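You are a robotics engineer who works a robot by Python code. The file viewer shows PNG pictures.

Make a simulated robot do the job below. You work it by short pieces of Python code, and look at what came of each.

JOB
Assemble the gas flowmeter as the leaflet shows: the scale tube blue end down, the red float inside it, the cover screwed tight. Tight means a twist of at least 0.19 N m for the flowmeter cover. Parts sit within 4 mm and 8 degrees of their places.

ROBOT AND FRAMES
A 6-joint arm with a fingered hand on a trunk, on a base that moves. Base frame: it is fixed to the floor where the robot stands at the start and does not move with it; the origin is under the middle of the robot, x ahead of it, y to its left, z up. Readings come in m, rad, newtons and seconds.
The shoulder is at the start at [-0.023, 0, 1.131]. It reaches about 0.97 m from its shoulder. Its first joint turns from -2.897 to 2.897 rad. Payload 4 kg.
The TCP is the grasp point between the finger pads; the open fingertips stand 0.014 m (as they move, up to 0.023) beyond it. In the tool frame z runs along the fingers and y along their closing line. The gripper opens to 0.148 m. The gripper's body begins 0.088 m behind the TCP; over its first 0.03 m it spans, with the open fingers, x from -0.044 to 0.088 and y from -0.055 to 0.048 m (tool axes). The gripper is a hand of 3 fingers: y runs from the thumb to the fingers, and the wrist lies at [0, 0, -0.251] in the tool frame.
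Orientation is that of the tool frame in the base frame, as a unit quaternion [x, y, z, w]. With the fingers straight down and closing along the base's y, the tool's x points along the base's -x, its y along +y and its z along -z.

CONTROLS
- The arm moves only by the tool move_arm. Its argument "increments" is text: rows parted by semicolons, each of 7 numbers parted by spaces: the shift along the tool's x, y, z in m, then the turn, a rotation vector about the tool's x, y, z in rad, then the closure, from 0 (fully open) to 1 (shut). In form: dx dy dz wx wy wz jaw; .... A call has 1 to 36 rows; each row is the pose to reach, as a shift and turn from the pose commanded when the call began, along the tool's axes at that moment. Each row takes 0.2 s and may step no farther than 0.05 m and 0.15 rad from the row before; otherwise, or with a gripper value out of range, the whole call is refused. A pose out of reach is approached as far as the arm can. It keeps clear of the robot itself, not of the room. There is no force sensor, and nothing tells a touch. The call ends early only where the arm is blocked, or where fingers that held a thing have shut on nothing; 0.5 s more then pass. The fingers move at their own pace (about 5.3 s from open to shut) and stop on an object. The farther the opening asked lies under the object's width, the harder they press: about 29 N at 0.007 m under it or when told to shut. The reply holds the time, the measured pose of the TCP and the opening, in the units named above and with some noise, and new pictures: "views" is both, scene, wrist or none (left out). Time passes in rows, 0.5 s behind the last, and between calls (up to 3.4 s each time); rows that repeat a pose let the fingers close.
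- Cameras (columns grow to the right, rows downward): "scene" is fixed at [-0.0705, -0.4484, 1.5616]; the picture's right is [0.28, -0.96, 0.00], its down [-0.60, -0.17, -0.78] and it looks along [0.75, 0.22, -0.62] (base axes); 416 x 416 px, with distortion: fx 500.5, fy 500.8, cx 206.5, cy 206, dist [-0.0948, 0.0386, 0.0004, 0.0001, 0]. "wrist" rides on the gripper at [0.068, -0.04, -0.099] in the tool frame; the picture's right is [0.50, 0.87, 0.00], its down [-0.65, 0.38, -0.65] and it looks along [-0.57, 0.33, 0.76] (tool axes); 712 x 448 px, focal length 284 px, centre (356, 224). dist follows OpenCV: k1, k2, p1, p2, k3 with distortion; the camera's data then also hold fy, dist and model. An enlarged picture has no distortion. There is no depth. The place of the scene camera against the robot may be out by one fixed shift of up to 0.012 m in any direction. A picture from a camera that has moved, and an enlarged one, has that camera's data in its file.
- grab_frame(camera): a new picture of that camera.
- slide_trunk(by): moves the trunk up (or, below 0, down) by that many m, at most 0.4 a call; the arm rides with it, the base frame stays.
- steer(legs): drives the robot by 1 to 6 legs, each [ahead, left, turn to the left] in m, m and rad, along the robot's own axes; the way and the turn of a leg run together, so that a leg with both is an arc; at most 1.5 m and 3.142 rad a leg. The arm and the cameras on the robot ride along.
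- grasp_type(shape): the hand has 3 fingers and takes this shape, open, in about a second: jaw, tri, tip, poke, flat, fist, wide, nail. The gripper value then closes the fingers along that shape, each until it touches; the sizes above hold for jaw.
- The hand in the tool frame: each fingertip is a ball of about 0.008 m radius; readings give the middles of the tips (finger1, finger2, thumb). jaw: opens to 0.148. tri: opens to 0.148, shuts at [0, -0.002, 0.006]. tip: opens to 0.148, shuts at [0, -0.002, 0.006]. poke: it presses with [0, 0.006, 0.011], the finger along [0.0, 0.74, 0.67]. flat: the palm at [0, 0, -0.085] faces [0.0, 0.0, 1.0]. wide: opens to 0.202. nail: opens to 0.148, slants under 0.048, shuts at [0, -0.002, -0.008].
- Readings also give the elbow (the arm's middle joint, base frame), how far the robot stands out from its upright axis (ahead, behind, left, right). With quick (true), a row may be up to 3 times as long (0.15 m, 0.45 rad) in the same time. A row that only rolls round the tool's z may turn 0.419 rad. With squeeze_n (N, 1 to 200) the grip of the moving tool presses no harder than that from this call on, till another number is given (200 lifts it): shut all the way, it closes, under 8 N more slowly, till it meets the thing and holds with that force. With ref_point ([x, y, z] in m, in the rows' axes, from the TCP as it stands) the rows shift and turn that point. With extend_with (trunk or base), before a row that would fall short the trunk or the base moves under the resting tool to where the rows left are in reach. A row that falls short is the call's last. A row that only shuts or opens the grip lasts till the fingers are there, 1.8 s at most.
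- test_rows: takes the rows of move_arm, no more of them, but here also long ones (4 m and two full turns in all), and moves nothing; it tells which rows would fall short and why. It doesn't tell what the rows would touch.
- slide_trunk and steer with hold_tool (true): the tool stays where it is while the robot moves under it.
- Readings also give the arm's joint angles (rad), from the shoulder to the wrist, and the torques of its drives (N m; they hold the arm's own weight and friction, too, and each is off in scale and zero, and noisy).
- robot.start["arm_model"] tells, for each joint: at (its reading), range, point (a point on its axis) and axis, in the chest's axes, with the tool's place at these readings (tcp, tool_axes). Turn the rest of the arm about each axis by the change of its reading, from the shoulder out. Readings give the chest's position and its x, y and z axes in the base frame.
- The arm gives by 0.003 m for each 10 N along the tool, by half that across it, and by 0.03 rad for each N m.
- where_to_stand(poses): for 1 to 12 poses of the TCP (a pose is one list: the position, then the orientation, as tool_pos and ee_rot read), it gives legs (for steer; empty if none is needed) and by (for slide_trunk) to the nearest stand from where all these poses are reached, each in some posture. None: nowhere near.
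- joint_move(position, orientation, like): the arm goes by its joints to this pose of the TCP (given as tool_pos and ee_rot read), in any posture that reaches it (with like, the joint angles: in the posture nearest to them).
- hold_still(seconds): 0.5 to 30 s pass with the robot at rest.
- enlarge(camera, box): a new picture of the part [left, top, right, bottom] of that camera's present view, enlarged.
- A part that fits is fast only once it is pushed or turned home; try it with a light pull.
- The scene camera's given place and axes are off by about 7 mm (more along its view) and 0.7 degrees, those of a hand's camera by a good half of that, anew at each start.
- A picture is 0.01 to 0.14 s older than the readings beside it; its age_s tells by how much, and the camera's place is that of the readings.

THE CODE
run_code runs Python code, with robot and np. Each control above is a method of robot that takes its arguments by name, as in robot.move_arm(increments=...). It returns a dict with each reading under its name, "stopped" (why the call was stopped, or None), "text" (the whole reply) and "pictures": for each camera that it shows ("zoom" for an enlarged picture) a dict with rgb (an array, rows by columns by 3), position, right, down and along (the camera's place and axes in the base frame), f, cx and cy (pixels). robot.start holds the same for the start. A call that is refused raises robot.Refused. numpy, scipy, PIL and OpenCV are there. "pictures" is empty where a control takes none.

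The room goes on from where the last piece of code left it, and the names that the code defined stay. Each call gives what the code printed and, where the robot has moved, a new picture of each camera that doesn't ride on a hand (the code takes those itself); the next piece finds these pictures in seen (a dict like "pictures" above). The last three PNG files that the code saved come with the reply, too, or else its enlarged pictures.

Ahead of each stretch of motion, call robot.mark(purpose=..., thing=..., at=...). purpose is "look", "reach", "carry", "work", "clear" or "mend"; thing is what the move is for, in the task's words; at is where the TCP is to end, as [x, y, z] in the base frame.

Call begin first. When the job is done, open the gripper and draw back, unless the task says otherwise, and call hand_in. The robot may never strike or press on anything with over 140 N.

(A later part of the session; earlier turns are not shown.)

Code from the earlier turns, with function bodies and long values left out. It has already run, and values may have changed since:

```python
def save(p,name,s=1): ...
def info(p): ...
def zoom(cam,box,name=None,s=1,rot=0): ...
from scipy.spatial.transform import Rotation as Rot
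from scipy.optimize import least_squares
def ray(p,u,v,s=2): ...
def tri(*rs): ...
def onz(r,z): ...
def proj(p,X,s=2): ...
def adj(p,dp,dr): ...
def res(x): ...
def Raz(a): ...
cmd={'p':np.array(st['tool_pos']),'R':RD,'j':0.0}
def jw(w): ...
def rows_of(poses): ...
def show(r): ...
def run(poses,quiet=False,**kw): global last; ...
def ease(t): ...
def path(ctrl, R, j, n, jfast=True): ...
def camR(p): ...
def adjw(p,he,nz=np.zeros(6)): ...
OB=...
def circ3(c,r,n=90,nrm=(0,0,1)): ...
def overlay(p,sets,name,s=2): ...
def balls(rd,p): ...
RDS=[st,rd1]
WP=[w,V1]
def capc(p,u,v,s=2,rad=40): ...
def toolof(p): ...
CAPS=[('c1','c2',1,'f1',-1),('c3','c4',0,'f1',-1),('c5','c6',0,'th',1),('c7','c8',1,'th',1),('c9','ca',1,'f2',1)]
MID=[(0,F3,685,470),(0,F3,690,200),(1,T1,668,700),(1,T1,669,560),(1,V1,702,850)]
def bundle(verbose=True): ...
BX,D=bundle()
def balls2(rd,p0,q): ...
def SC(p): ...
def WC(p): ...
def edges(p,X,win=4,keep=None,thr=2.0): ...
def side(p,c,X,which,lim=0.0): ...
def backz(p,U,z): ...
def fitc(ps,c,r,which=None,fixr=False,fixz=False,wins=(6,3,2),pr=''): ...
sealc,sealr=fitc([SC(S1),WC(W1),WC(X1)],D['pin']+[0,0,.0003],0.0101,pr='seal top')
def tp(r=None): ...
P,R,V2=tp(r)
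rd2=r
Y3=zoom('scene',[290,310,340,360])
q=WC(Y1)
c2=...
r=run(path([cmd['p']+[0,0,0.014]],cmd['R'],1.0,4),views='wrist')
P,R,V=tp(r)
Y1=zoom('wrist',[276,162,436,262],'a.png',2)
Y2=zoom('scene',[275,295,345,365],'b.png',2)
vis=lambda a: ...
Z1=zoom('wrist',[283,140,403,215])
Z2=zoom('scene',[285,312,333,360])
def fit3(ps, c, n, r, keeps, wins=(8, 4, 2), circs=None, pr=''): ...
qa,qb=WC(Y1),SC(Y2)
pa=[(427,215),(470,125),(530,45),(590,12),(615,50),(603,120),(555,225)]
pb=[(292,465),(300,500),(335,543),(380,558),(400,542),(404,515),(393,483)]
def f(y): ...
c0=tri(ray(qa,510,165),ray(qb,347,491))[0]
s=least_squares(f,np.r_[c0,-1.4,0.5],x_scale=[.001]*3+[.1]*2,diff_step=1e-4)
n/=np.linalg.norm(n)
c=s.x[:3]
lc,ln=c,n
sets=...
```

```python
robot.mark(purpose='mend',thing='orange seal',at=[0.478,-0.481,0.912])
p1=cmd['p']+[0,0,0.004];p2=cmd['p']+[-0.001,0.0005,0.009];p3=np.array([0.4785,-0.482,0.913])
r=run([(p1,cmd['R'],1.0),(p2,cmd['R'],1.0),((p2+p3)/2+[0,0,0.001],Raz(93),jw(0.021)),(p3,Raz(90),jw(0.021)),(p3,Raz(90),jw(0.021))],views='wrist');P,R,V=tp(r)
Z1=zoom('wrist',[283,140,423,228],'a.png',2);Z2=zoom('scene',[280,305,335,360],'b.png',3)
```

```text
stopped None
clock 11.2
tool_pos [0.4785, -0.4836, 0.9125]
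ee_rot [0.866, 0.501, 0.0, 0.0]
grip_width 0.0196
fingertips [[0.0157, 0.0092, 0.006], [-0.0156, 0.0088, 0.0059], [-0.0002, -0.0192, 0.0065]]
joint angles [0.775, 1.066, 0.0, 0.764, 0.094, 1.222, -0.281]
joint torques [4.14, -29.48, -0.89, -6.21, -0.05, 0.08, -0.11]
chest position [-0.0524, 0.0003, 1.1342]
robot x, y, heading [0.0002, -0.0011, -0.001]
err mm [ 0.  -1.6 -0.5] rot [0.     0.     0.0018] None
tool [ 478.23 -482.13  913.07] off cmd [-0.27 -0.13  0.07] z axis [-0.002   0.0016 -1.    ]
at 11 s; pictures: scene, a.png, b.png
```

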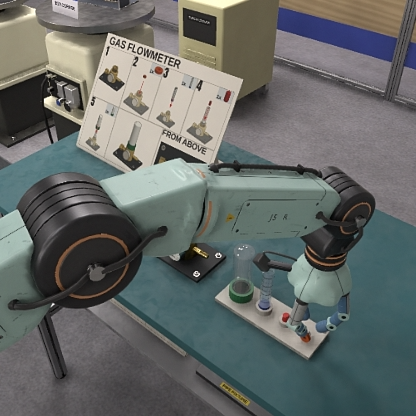

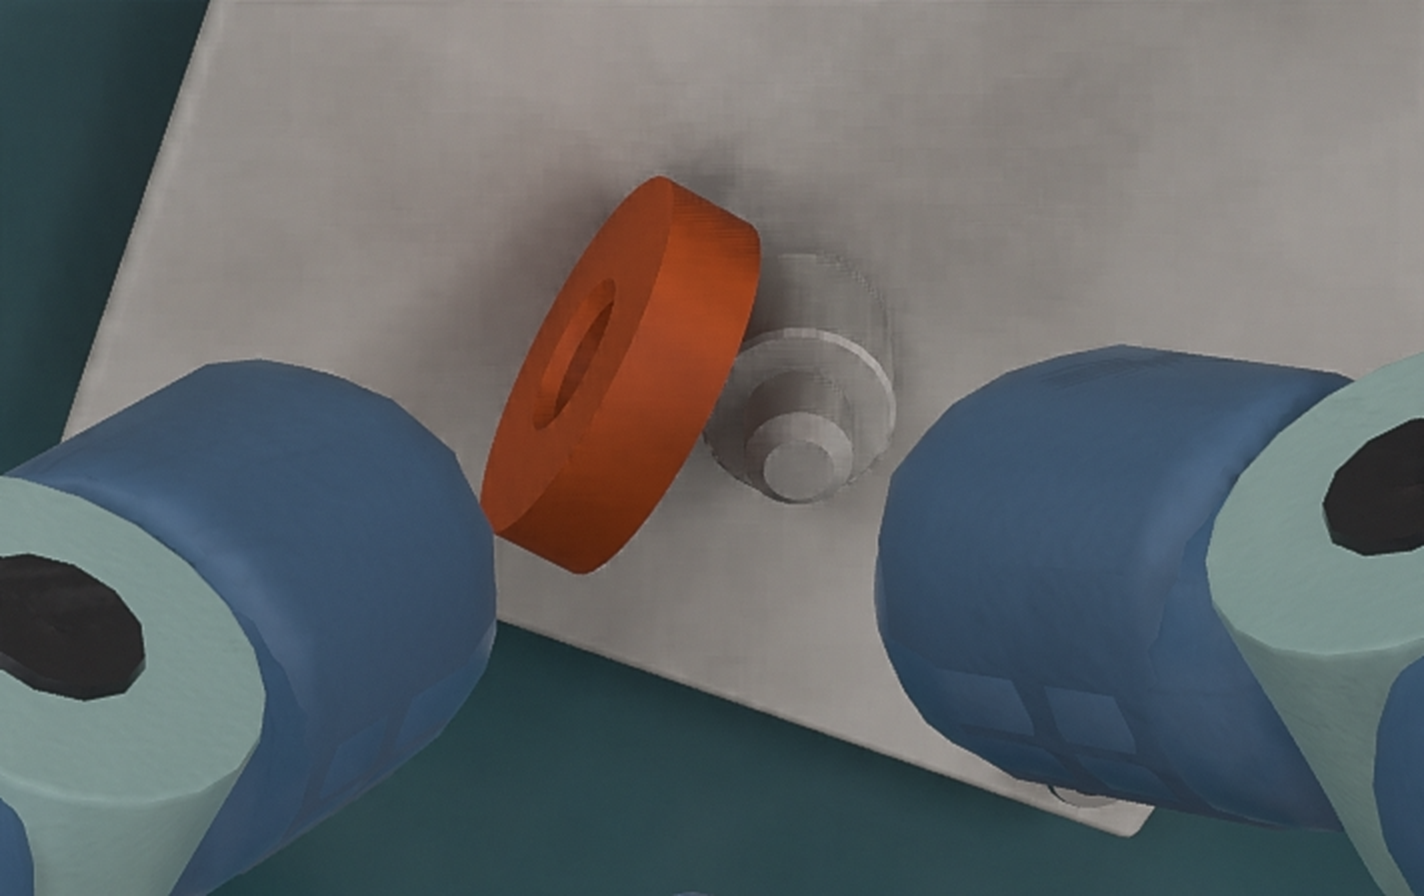

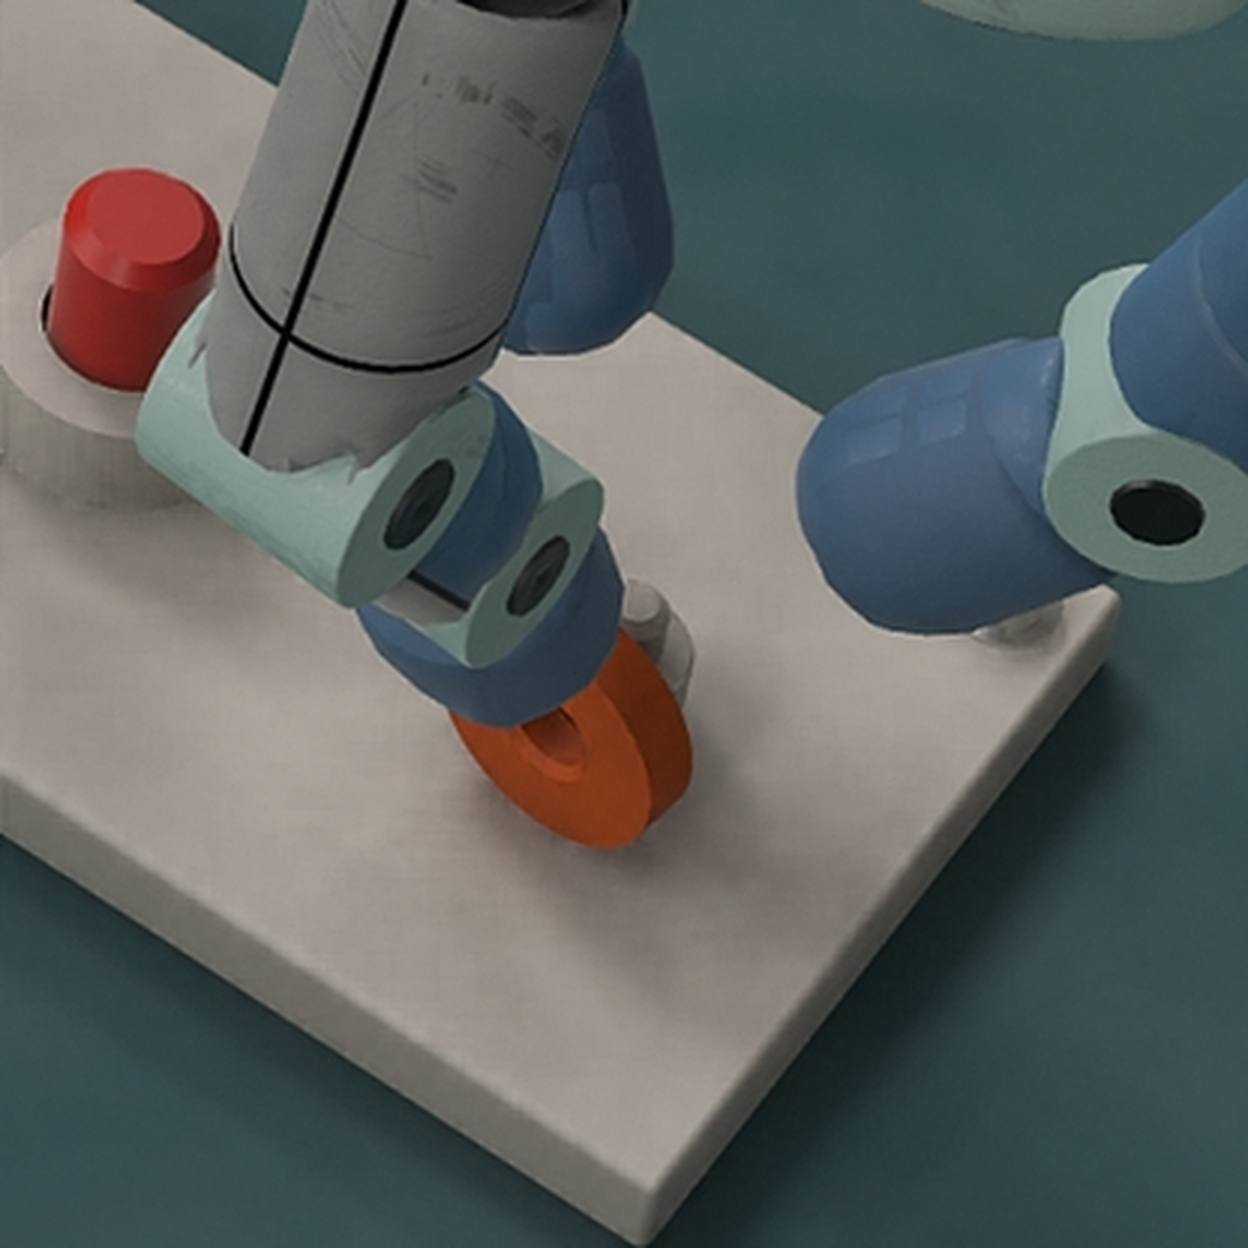

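```python
def nvec(a,e): return np.array([np.cos(a)*np.cos(e),np.sin(a)*np.cos(e),np.sin(e)])
def fitpts(groups,c0,a0,e0):
    # groups: (camera, depth behind the front face, radius, pixel list, scale)
    def f(y):
        n=nvec(y[3],y[4]);o=[]
        for q,dz,rr,pp,s in groups:
            U=proj(q,circ3(y[:3]-dz*n,rr,360,n),s);T=np.roll(U,-1,0)-np.roll(U,1,0);T/=np.linalg.norm(T,axis=1)[:,None]
            for u in pp:
                k=np.linalg.norm(U-u,axis=1).argmin();d=np.array(u)-U[k];o.append(d[0]*T[k,1]-d[1]*T[k,0])
        return o
    s=least_squares(f,np.r_[c0,np.radians(a0),np.radians(e0)],x_scale=[.001]*3+[.1]*2)
    print(np.round(s.x[:3]*1000,2),np.degrees(s.x[3:]),'rms px',np.sqrt(np.mean(s.fun**2)));return s.x[:3],nvec(*s.x[3:])
qa,qb=WC(Z1),SC(Z2)
print('pin',tri(ray(qa,799,470),ray(qb,641,603,3)),D['pin'])
lc,ln=fitpts([(qa,0,.01,[(659,177),(672,200),(652,295),(600,405),(548,490),(505,532),(481,500),(510,395),(565,290),(625,203)],2),
 (qa,.005,.01,[(759,235),(750,310),(705,420),(645,515),(585,574)],2),
 (qb,0,.01,[(452,715),(490,778),(550,830),(612,848),(650,805),(635,740),(597,685)],3),(qb,.005,.01,[(692,755),(676,700),(630,640)],3)],lc,152,0)
print('in tool',R.T@(lc-P),R.T@ln)
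sets=[circ3(lc,0.01,90,ln),circ3(lc-0.005*ln,0.01,90,ln)]+balls2(r,V,qa)
overlay(qa,sets,'a.png');overlay(qb,sets[:2]+balls2(r,V,qb),'b.png',3)
```

```text
pin (array([ 0.4835, -0.4846,  0.8821]), [0.0002, 0.0002]) [ 0.4839 -0.4842  0.8818]
[ 471.76 -479.2   879.52] [148.5375  -0.1469] rms px 1.817355914739277
in tool [-0.0007 -0.007   0.0336] [ 0.0284 -0.9996  0.0051]
at 11 s; pictures: a.png, b.png
```

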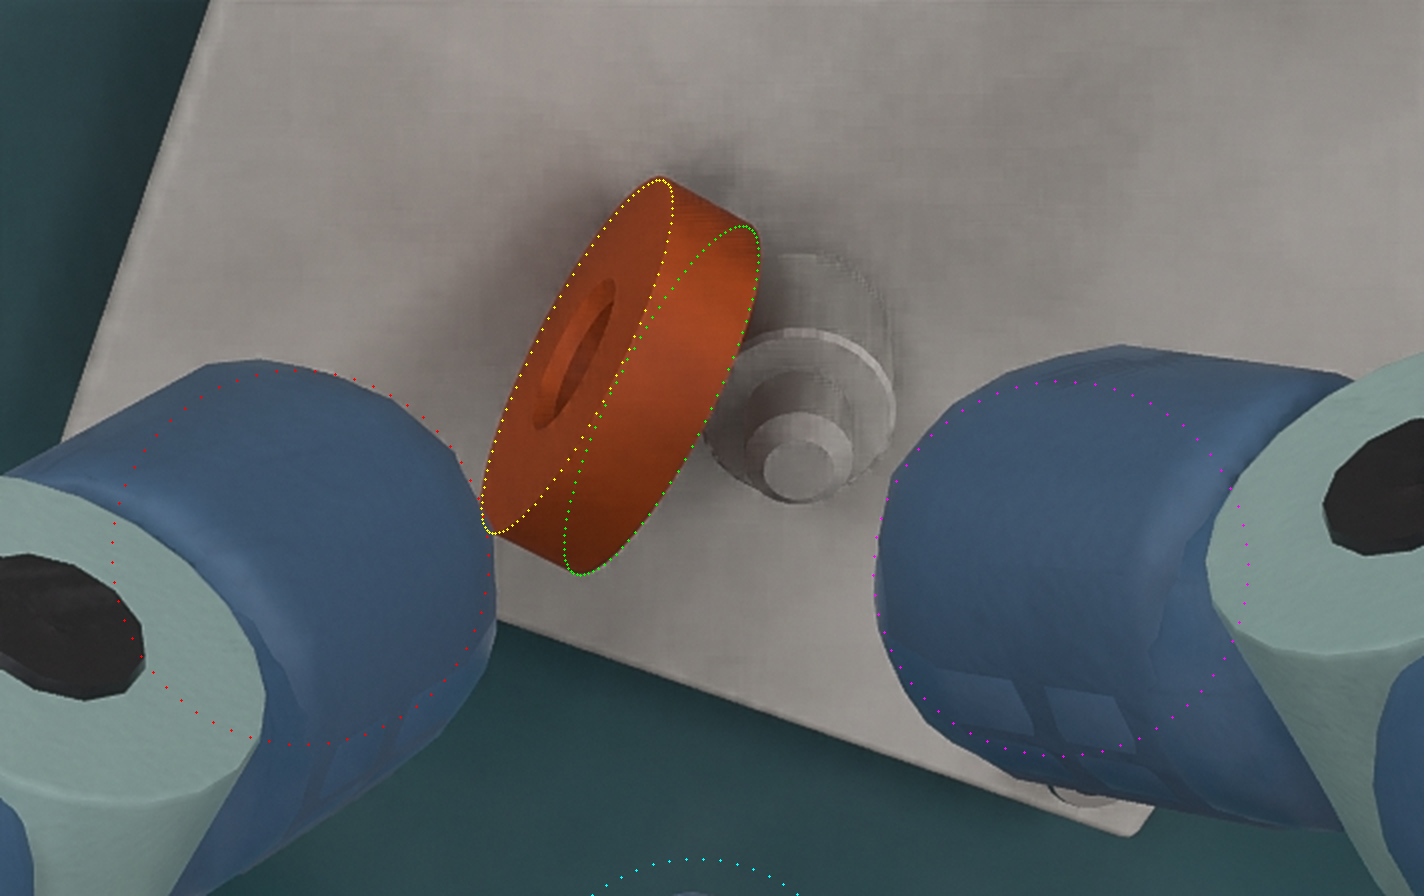

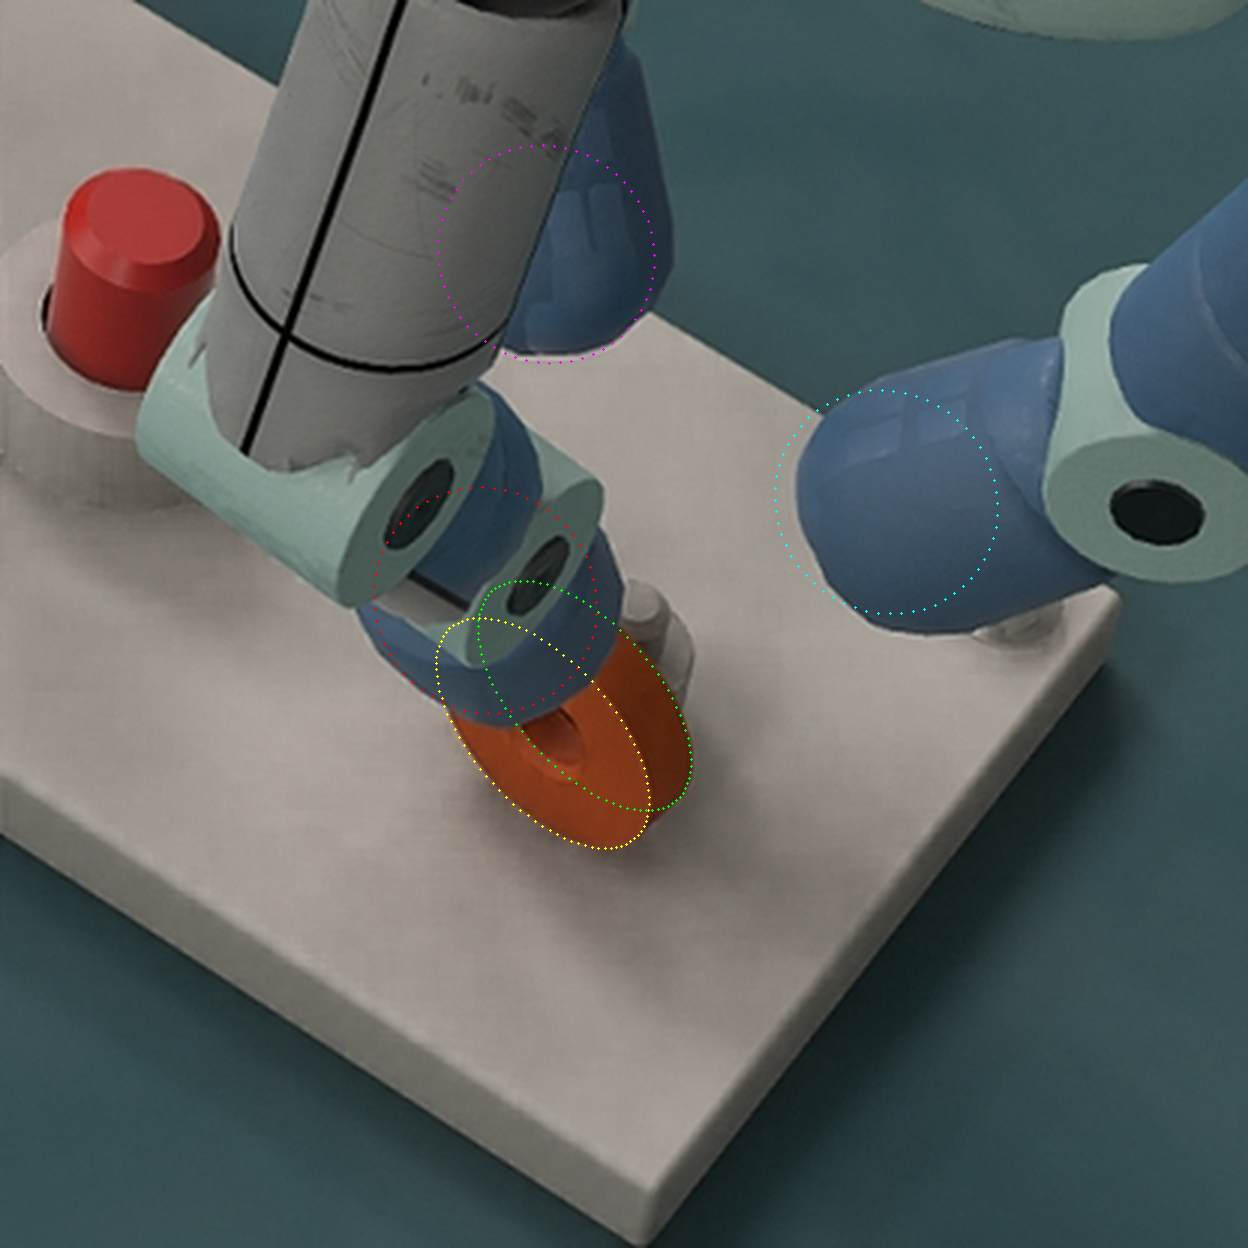

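```python
V3=V;rd3=r
Z3=zoom('wrist',[156,60,556,312],'a.png',2);Z4=zoom('scene',[278,290,358,370],'b.png',2)
```

```text
at 11 s; pictures: a.png, b.png
```

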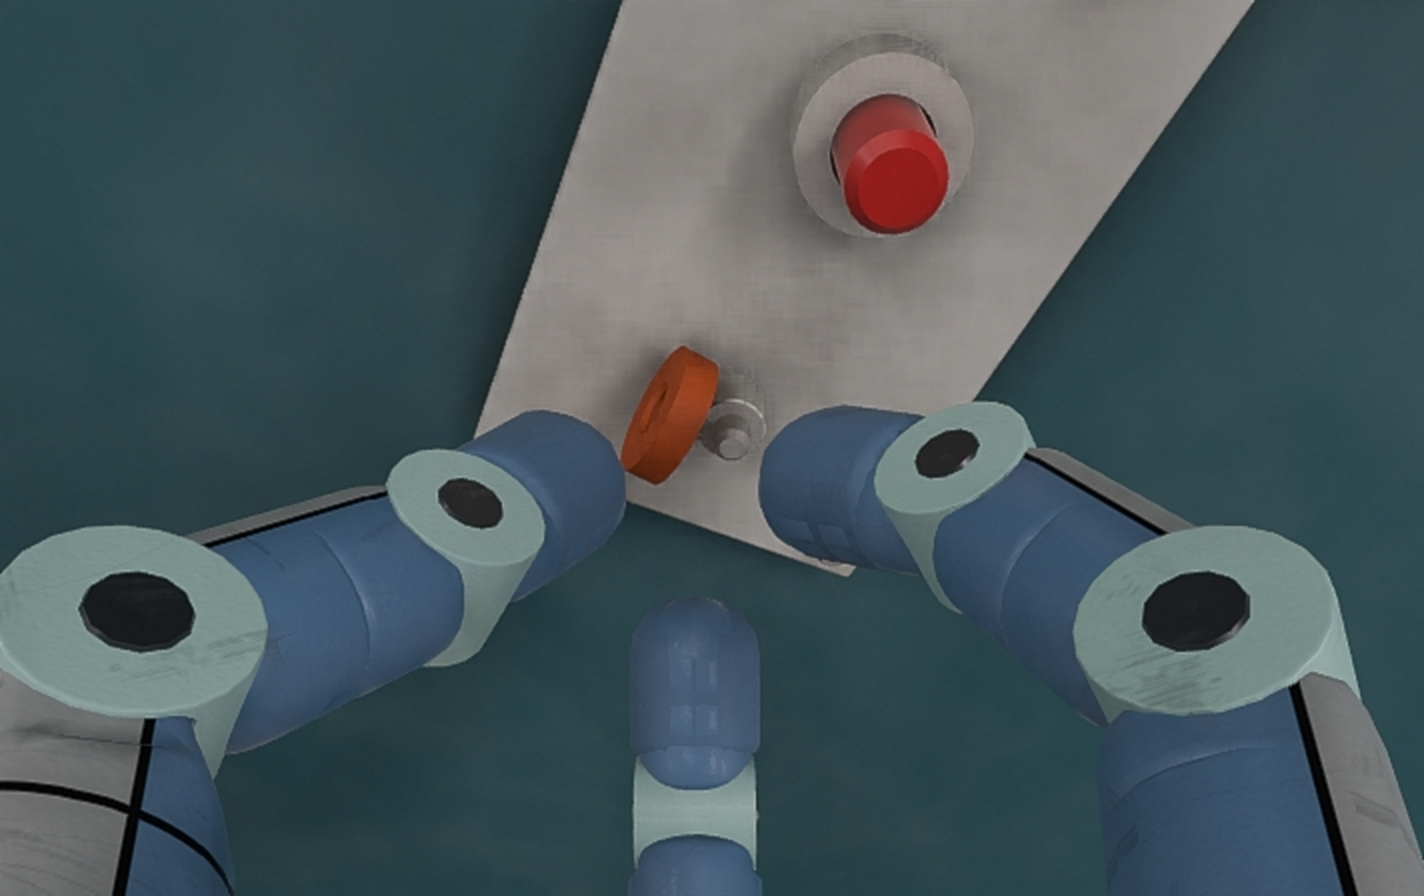

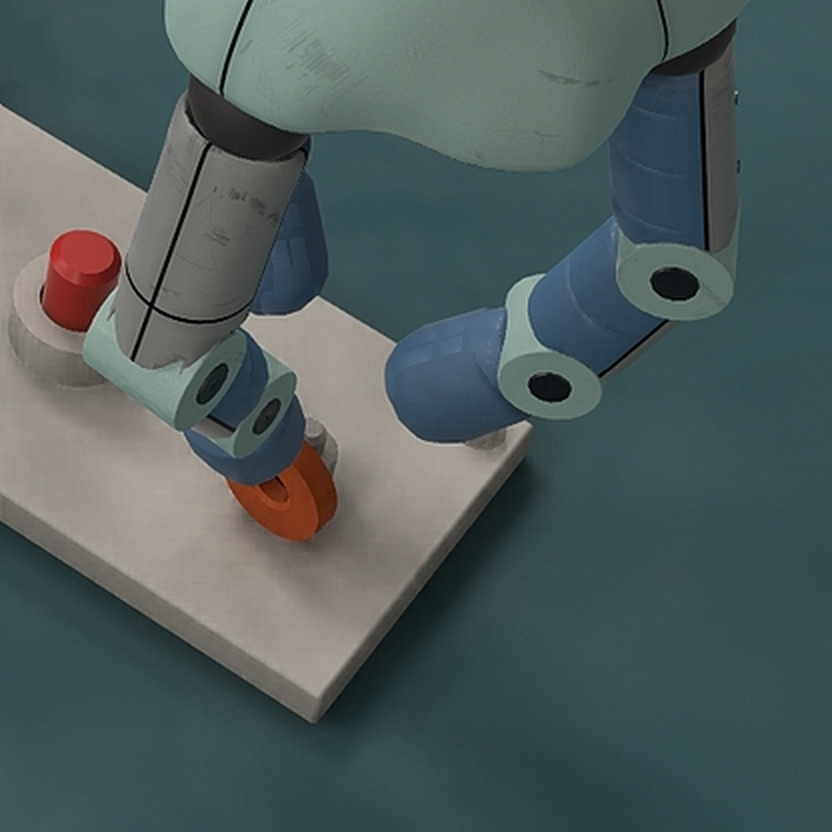

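```python
WP+= [V2,V3];RDS+=[rd2,rd3]
OB['pin']+=[(2,V2,705.5,427),(3,Z1,799,470)]
OB['float']+=[(2,V2,834,281),(3,Z3,897,188)]
OB['tscrew1']+=[(2,V2,761.5,490)]
OB['tcorner1']+=[(3,Z1,1132,835),(2,V2,767,501)]
new={'cb':(3,Z3,947,452.5),'cc':(3,Z3,1196,611),'cd':(3,Z3,470,502.5),'ce':(3,Z3,137,611),'cf':('s',Z4,549.5,387),'cg':('s',Z4,674.5,284),'ch':('s',Z4,267,416),'ci':('s',Z4,211.5,383)}
for k,o in new.items():
    OB[k]=[o];q=SC(o[1]) if o[0]=='s' else WC(o[1]);D[k]=onz(ray(q,*o[2:]),0.925 if k in('cb','cd','cf','ch') else 0.957)
CAPS+=[('cb','cc',3,'f1',-1),('cd','ce',3,'th',1),('cf','cg',3,'f2',1),('ch','ci',3,'th',-1)]
MID+=[(3,Z3,695,700),(3,Z3,695,820)]
BX,D=bundle()
```

```text
cost 32.896919072082696 n 77
scene [ 0.0113 -0.0051  0.0087 -0.0129  0.011  -0.0016] [0.0011 0.0011 0.0015 0.0011 0.0012 0.0017]
he [ 0.0021 -0.0051  0.002  -0.0025  0.0016  0.0039] [0.0002 0.0008 0.0009 0.0011 0.0014 0.0013]
[[ 0.      0.     -0.0001  0.0003 -0.0004  0.0002]
 [ 0.      0.0004  0.0003  0.0003  0.0001  0.0002]
 [-0.0003 -0.0004  0.0002 -0.0003  0.0002 -0.0002]
 [ 0.0002  0.     -0.0004  0.0005 -0.0002 -0.0001]] [0.0085 0.0092 0.034  0.0232]
f1 1 r,z mid [ 0.0568 -0.0433] dist [ 0.0465 -0.0109] tip [0.0296 0.0054] [0.0083 0.0091 0.034  0.0236]
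f1 0 r,z mid [ 0.0666 -0.0485] dist [ 0.0781 -0.0166] tip [0.0822 0.0063] [0.0085 0.0091 0.034  0.0232]
th 0 r,z mid [ 0.0662 -0.0483] dist [ 0.0786 -0.0167] tip [0.0822 0.0063] [0.0084 0.0091 0.034  0.0232]
th 1 r,z mid [ 0.0569 -0.0433] dist [ 0.0381 -0.015 ] tip [0.0265 0.0052] [0.0085 0.0091 0.034  0.0233]
f2 1 r,z mid [ 0.0562 -0.0441] dist [ 0.0456 -0.0118] tip [0.0294 0.0049] [0.0085 0.0091 0.034  0.0233]
f1 3 r,z mid [ 0.0482 -0.0407] dist [ 0.0349 -0.0096] tip [0.0182 0.006 ] [0.0087 0.0093 0.0339 0.0228]
th 3 r,z mid [ 0.0499 -0.0412] dist [ 0.0298 -0.014 ] tip [0.0192 0.0065] [0.0086 0.0092 0.0339 0.023 ]
f2 3 r,z mid [ 0.0483 -0.0407] dist [ 0.0348 -0.0096] tip [0.0179 0.0059] [0.0086 0.0093 0.0339 0.0229]
th 3 r,z mid [ 0.0501 -0.0413] dist [ 0.0298 -0.0141] tip [0.0192 0.0065] [0.0086 0.0091 0.034  0.0232]
pin [ 0.4837 -0.4833  0.8815] [0.0002 0.0003 0.0012]
float [ 0.5019 -0.4424  0.8906] [0.0003 0.0003 0.0012]
tscrew1 [ 0.502  -0.5112  0.8723] [0.0003 0.0004 0.0012]
tscrew2 [ 0.5779 -0.3415  0.8722] [0.0005 0.0004 0.0012]
tcorner1 [ 0.5055 -0.5199  0.8677] [0.0003 0.0004 0.0012]
tcorner2 [ 0.5233 -0.3099  0.8675] [0.0005 0.0004 0.0012]
tcorner3 [ 0.5865 -0.338   0.8677] [0.0005 0.0004 0.0012]
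tubetop [ 0.5181 -0.4015  0.9709] [0.002  0.0004 0.0029]
bore [ 0.6217 -0.2226  0.9347] [0.0016 0.0006 0.002 ]
b1 [ 0.5681 -0.262   0.8745] [0.0013 0.0004 0.0021]
b2 [ 0.6279 -0.289   0.8745] [0.0015 0.0005 0.0021]
b3 [ 0.6154 -0.1563  0.8745] [0.0015 0.0008 0.0021]
b4 [ 0.6751 -0.183   0.8745] [0.0017 0.0007 0.0021]
barb [ 0.5995 -0.2753  0.8894] [0.0017 0.0005 0.0023]
at 11 s; pictures: none, as the robot has not moved
```

```python
robot.mark(purpose='mend',thing='orange seal',at=[0.473,-0.479,0.888])
g=np.array([0.4752,-0.4799,0.8878])
r=run(path([g+[0,0,0.014],g],Raz(93),cmd['j'],5),views='wrist');P,R,V=tp(r)
Z1=zoom('wrist',[276,162,436,262],'a.png',2);Z2=zoom('scene',[280,312,335,367],'b.png',3)
print(R.T@(D['pin']-P))
```

```text
stopped None
clock 12.4
tool_pos [0.4733, -0.4799, 0.8875]
ee_rot [0.854, 0.521, -0.001, -0.001]
grip_width 0.0197
fingertips [[0.0157, 0.0092, 0.006], [-0.0156, 0.0088, 0.0059], [-0.0002, -0.0192, 0.0065]]
joint angles [0.773, 1.079, 0.0, 0.812, 0.096, 1.164, -0.332]
joint torques [4.01, -29.23, -0.87, -5.85, -0.09, 0.1, -0.04]
chest position [-0.0524, 0.0003, 1.1342]
robot x, y, heading [0.0002, -0.0011, -0.001]
err mm [-1.9  0.  -0.3] rot [ 0.0007  0.0027 -0.004 ] None
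tool [ 473.68 -479.67  887.92] off cmd [-1.52  0.23  0.12] z axis [-0.0003  0.0023 -1.    ]
[0.0014 0.0106 0.0064]
at 12 s; pictures: scene, a.png, b.png
```

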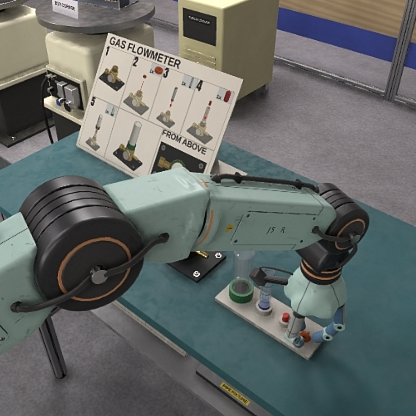

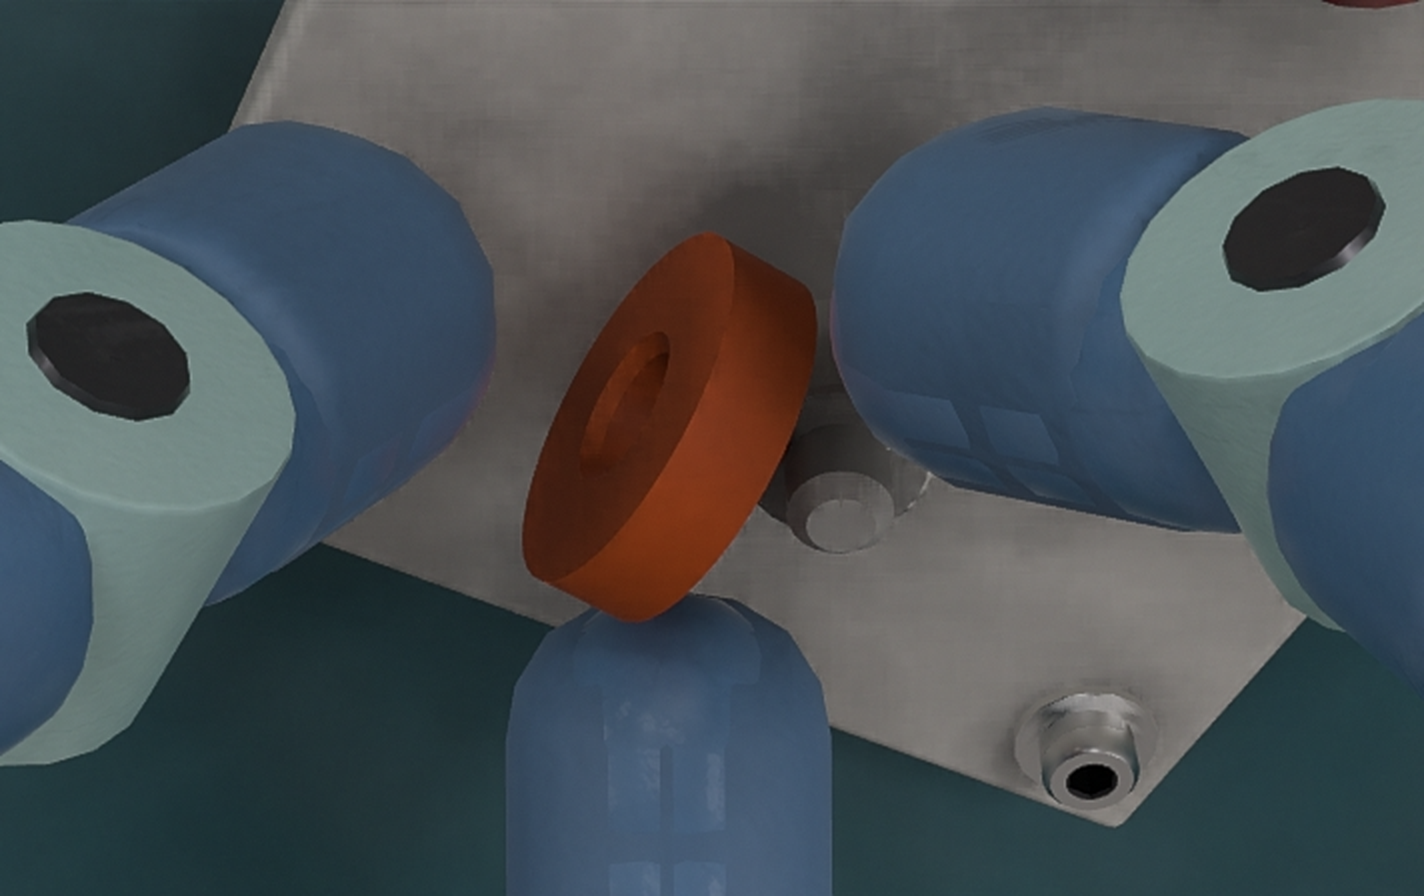

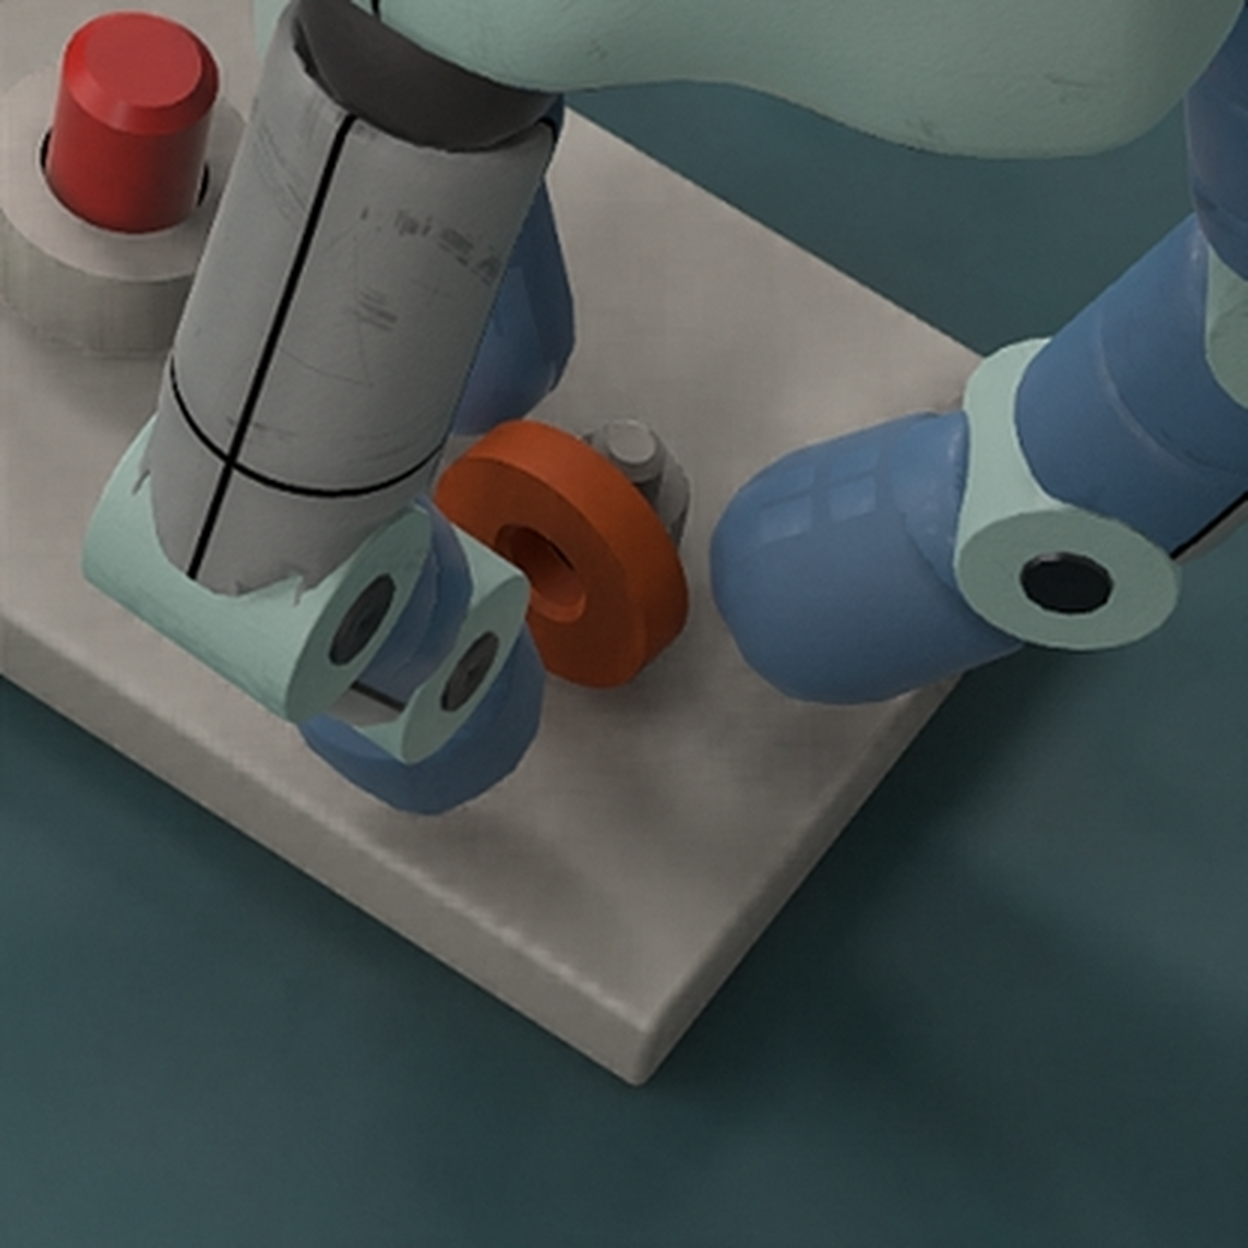

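```python
d=cmd['R'].apply([0.0005,-0.0025,0])
r=run([(cmd['p']+d*0.5,cmd['R'],1.0),(cmd['p']+d,cmd['R'],1.0),(cmd['p']+d,cmd['R'],1.0)],views='wrist',squeeze_n=4);P,R,V=tp(r)
Z1=zoom('wrist',[276,162,436,262],'a.png',2);Z2=zoom('scene',[280,312,335,367],'b.png',3)
print(R.T@(D['pin']-P))
```

```text
stopped None
clock 13.5
tool_pos [0.473, -0.4788, 0.8884]
ee_rot [0.854, 0.521, -0.001, -0.001]
grip_width 0.0055
fingertips [[0.0086, 0.0055, 0.0051], [-0.0084, 0.0055, 0.0049], [-0.0003, -0.0107, 0.0067]]
joint angles [0.773, 1.068, 0.0, 0.834, 0.096, 1.152, -0.333]
joint torques [4.36, -28.51, -0.87, -6.53, -0.11, 0.19, -0.06]
chest position [-0.0524, 0.0004, 1.1342]
robot x, y, heading [0.0002, -0.0011, -0.001]
err mm [-0.1995 -0.4805  0.6   ] rot [ 0.0007  0.0027 -0.004 ] None
tool [ 471.75 -478.69  886.73] off cmd [-1.45 -0.37 -1.07] z axis [-0.0009  0.0021 -1.    ]
[0.0014 0.0128 0.0052]
at 13 s; pictures: scene, a.png, b.png
```

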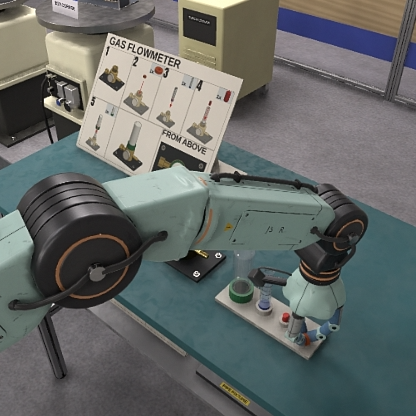

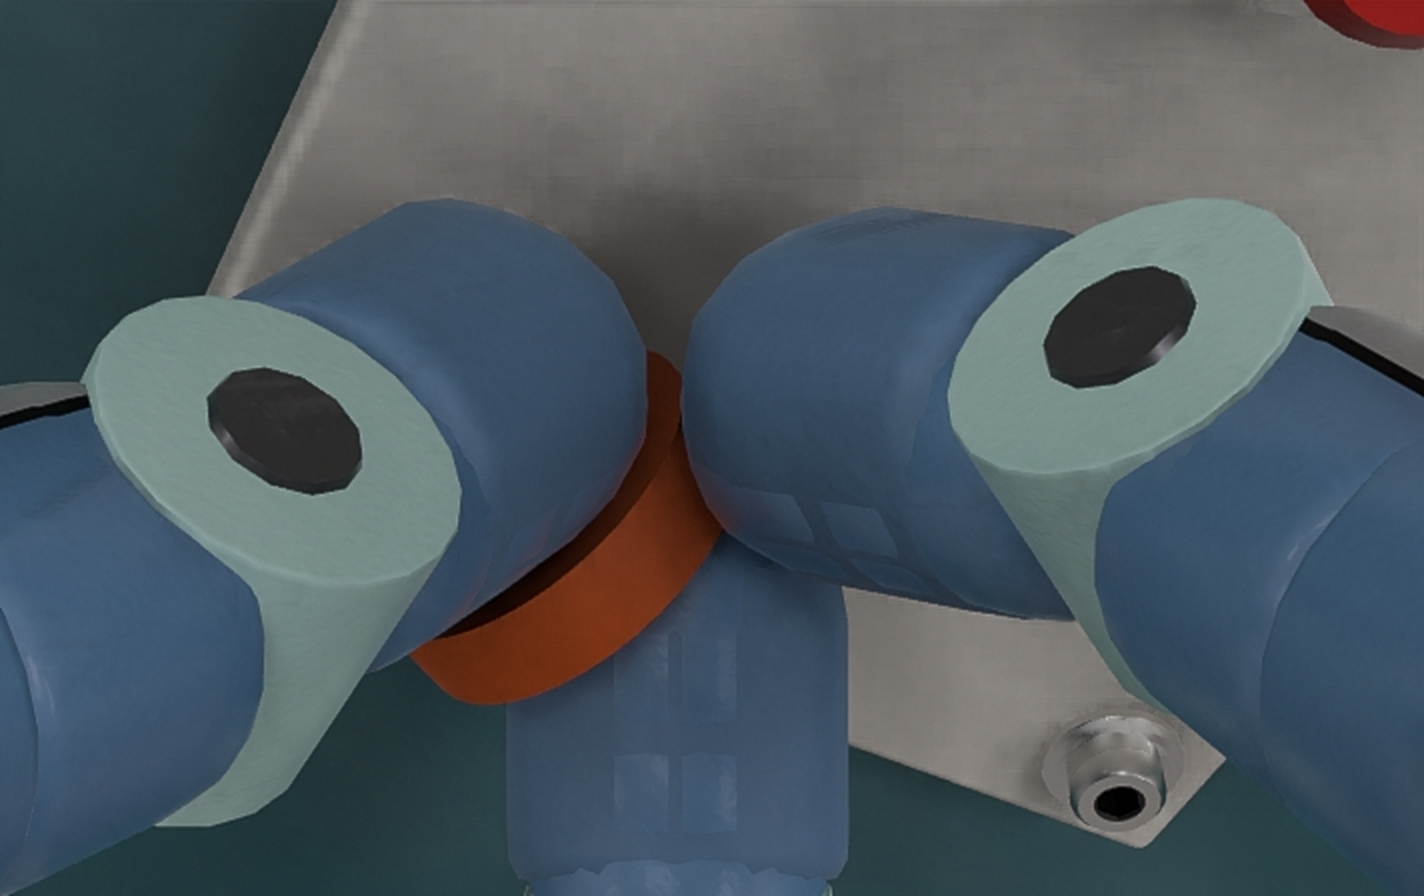

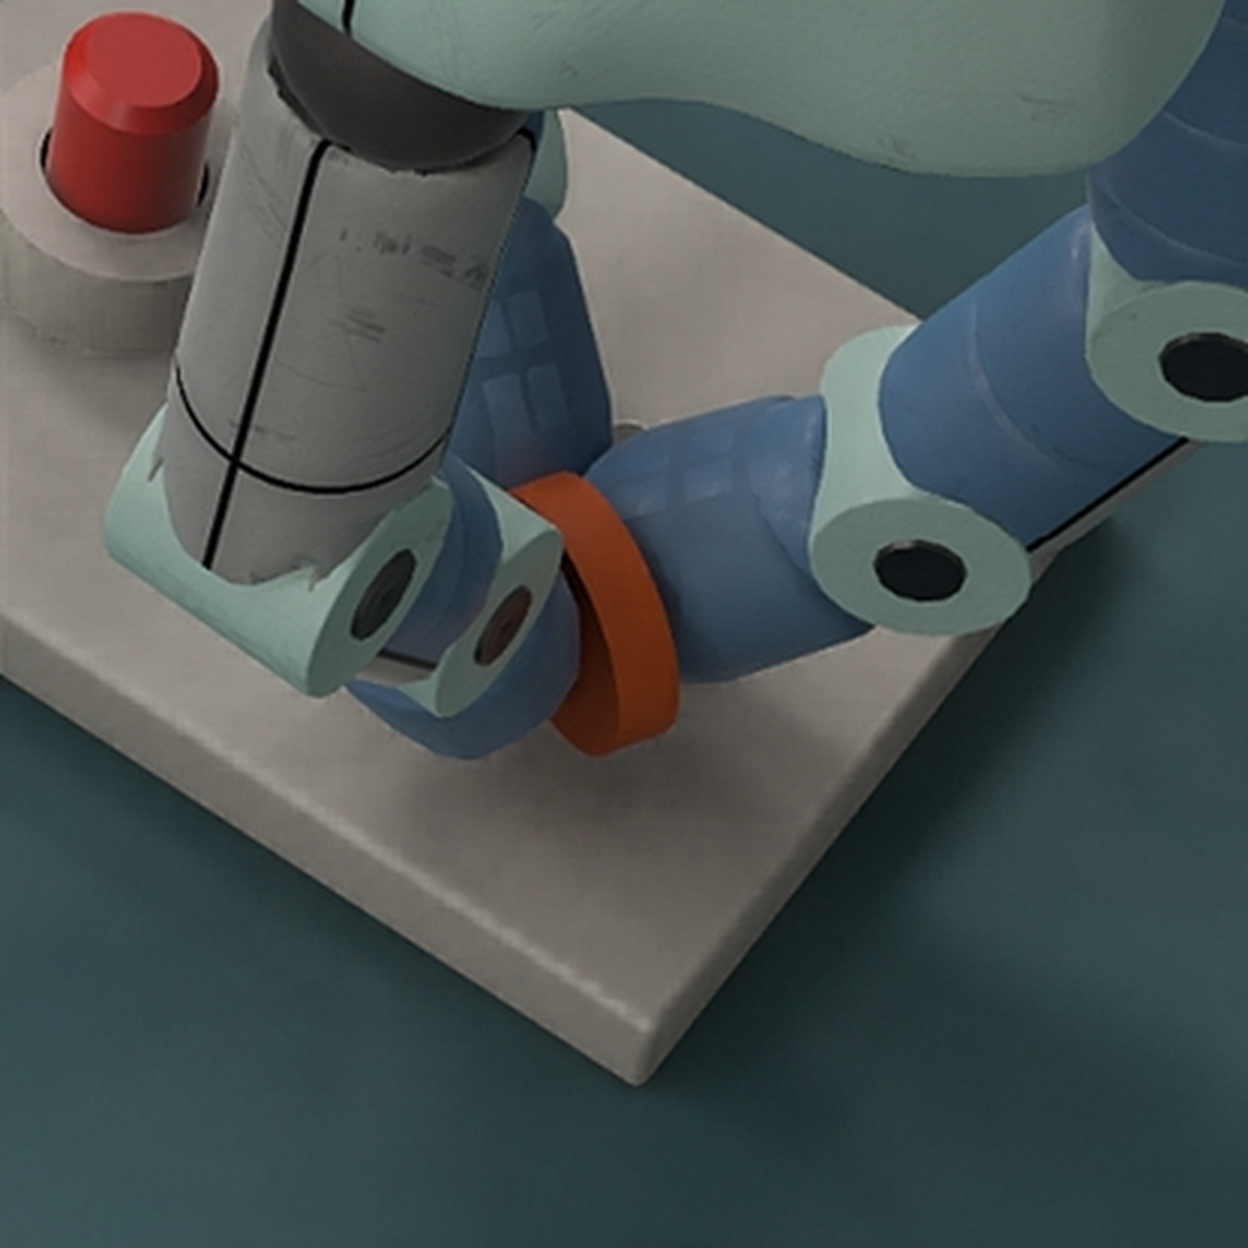

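```python
qa,qb=WC(Z1),SC(Z2)
lc,ln=fitpts([(qa,0,.01,[(655,352),(678,385),(672,430),(630,510),(560,578),(490,620),(440,636)],2),
 (qa,.005,.01,[(718,535),(660,615),(590,668),(530,697),(480,704)],2),
 (qb,0,.01,[(555,725),(597,755),(619,715),(607,645),(570,565),(515,490)],3),(qb,.005,.01,[(678,700),(665,625),(630,540),(580,478)],3)],np.array([0.468,-0.482,0.883]),130,0)
print('in tool',R.T@(lc-P),R.T@ln)
print('screw',onz(ray(qa,1119,802),D['tscrew1'][2]),D['tscrew1'])
sets=[circ3(lc,0.01,90,ln),circ3(lc-0.005*ln,0.01,90,ln),circ3(lc,0.0045,40,ln),circ3(lc-0.005*ln,0.0035,40,ln)]
overlay(qa,sets+balls2(r,V,qa),'a.png');overlay(qb,sets+balls2(r,V,qb),'b.png',3)
Z5=zoom('wrist',[276,162,436,262],'c.png',2);tp();
```

```text
[ 463.06 -477.87  883.8 ] [140.2095 -70.3921] rms px 21.585289577997273
in tool [-0.0033 -0.0081  0.0029] [ 0.0712 -0.326   0.9427]
screw [ 0.5009 -0.5109  0.8723] [ 0.502  -0.5112  0.8723]
tool [ 471.75 -478.69  886.73] off cmd [-1.45 -0.37 -1.07] z axis [-0.0009  0.0021 -1.    ]
at 13 s; pictures: a.png, b.png, c.png
```

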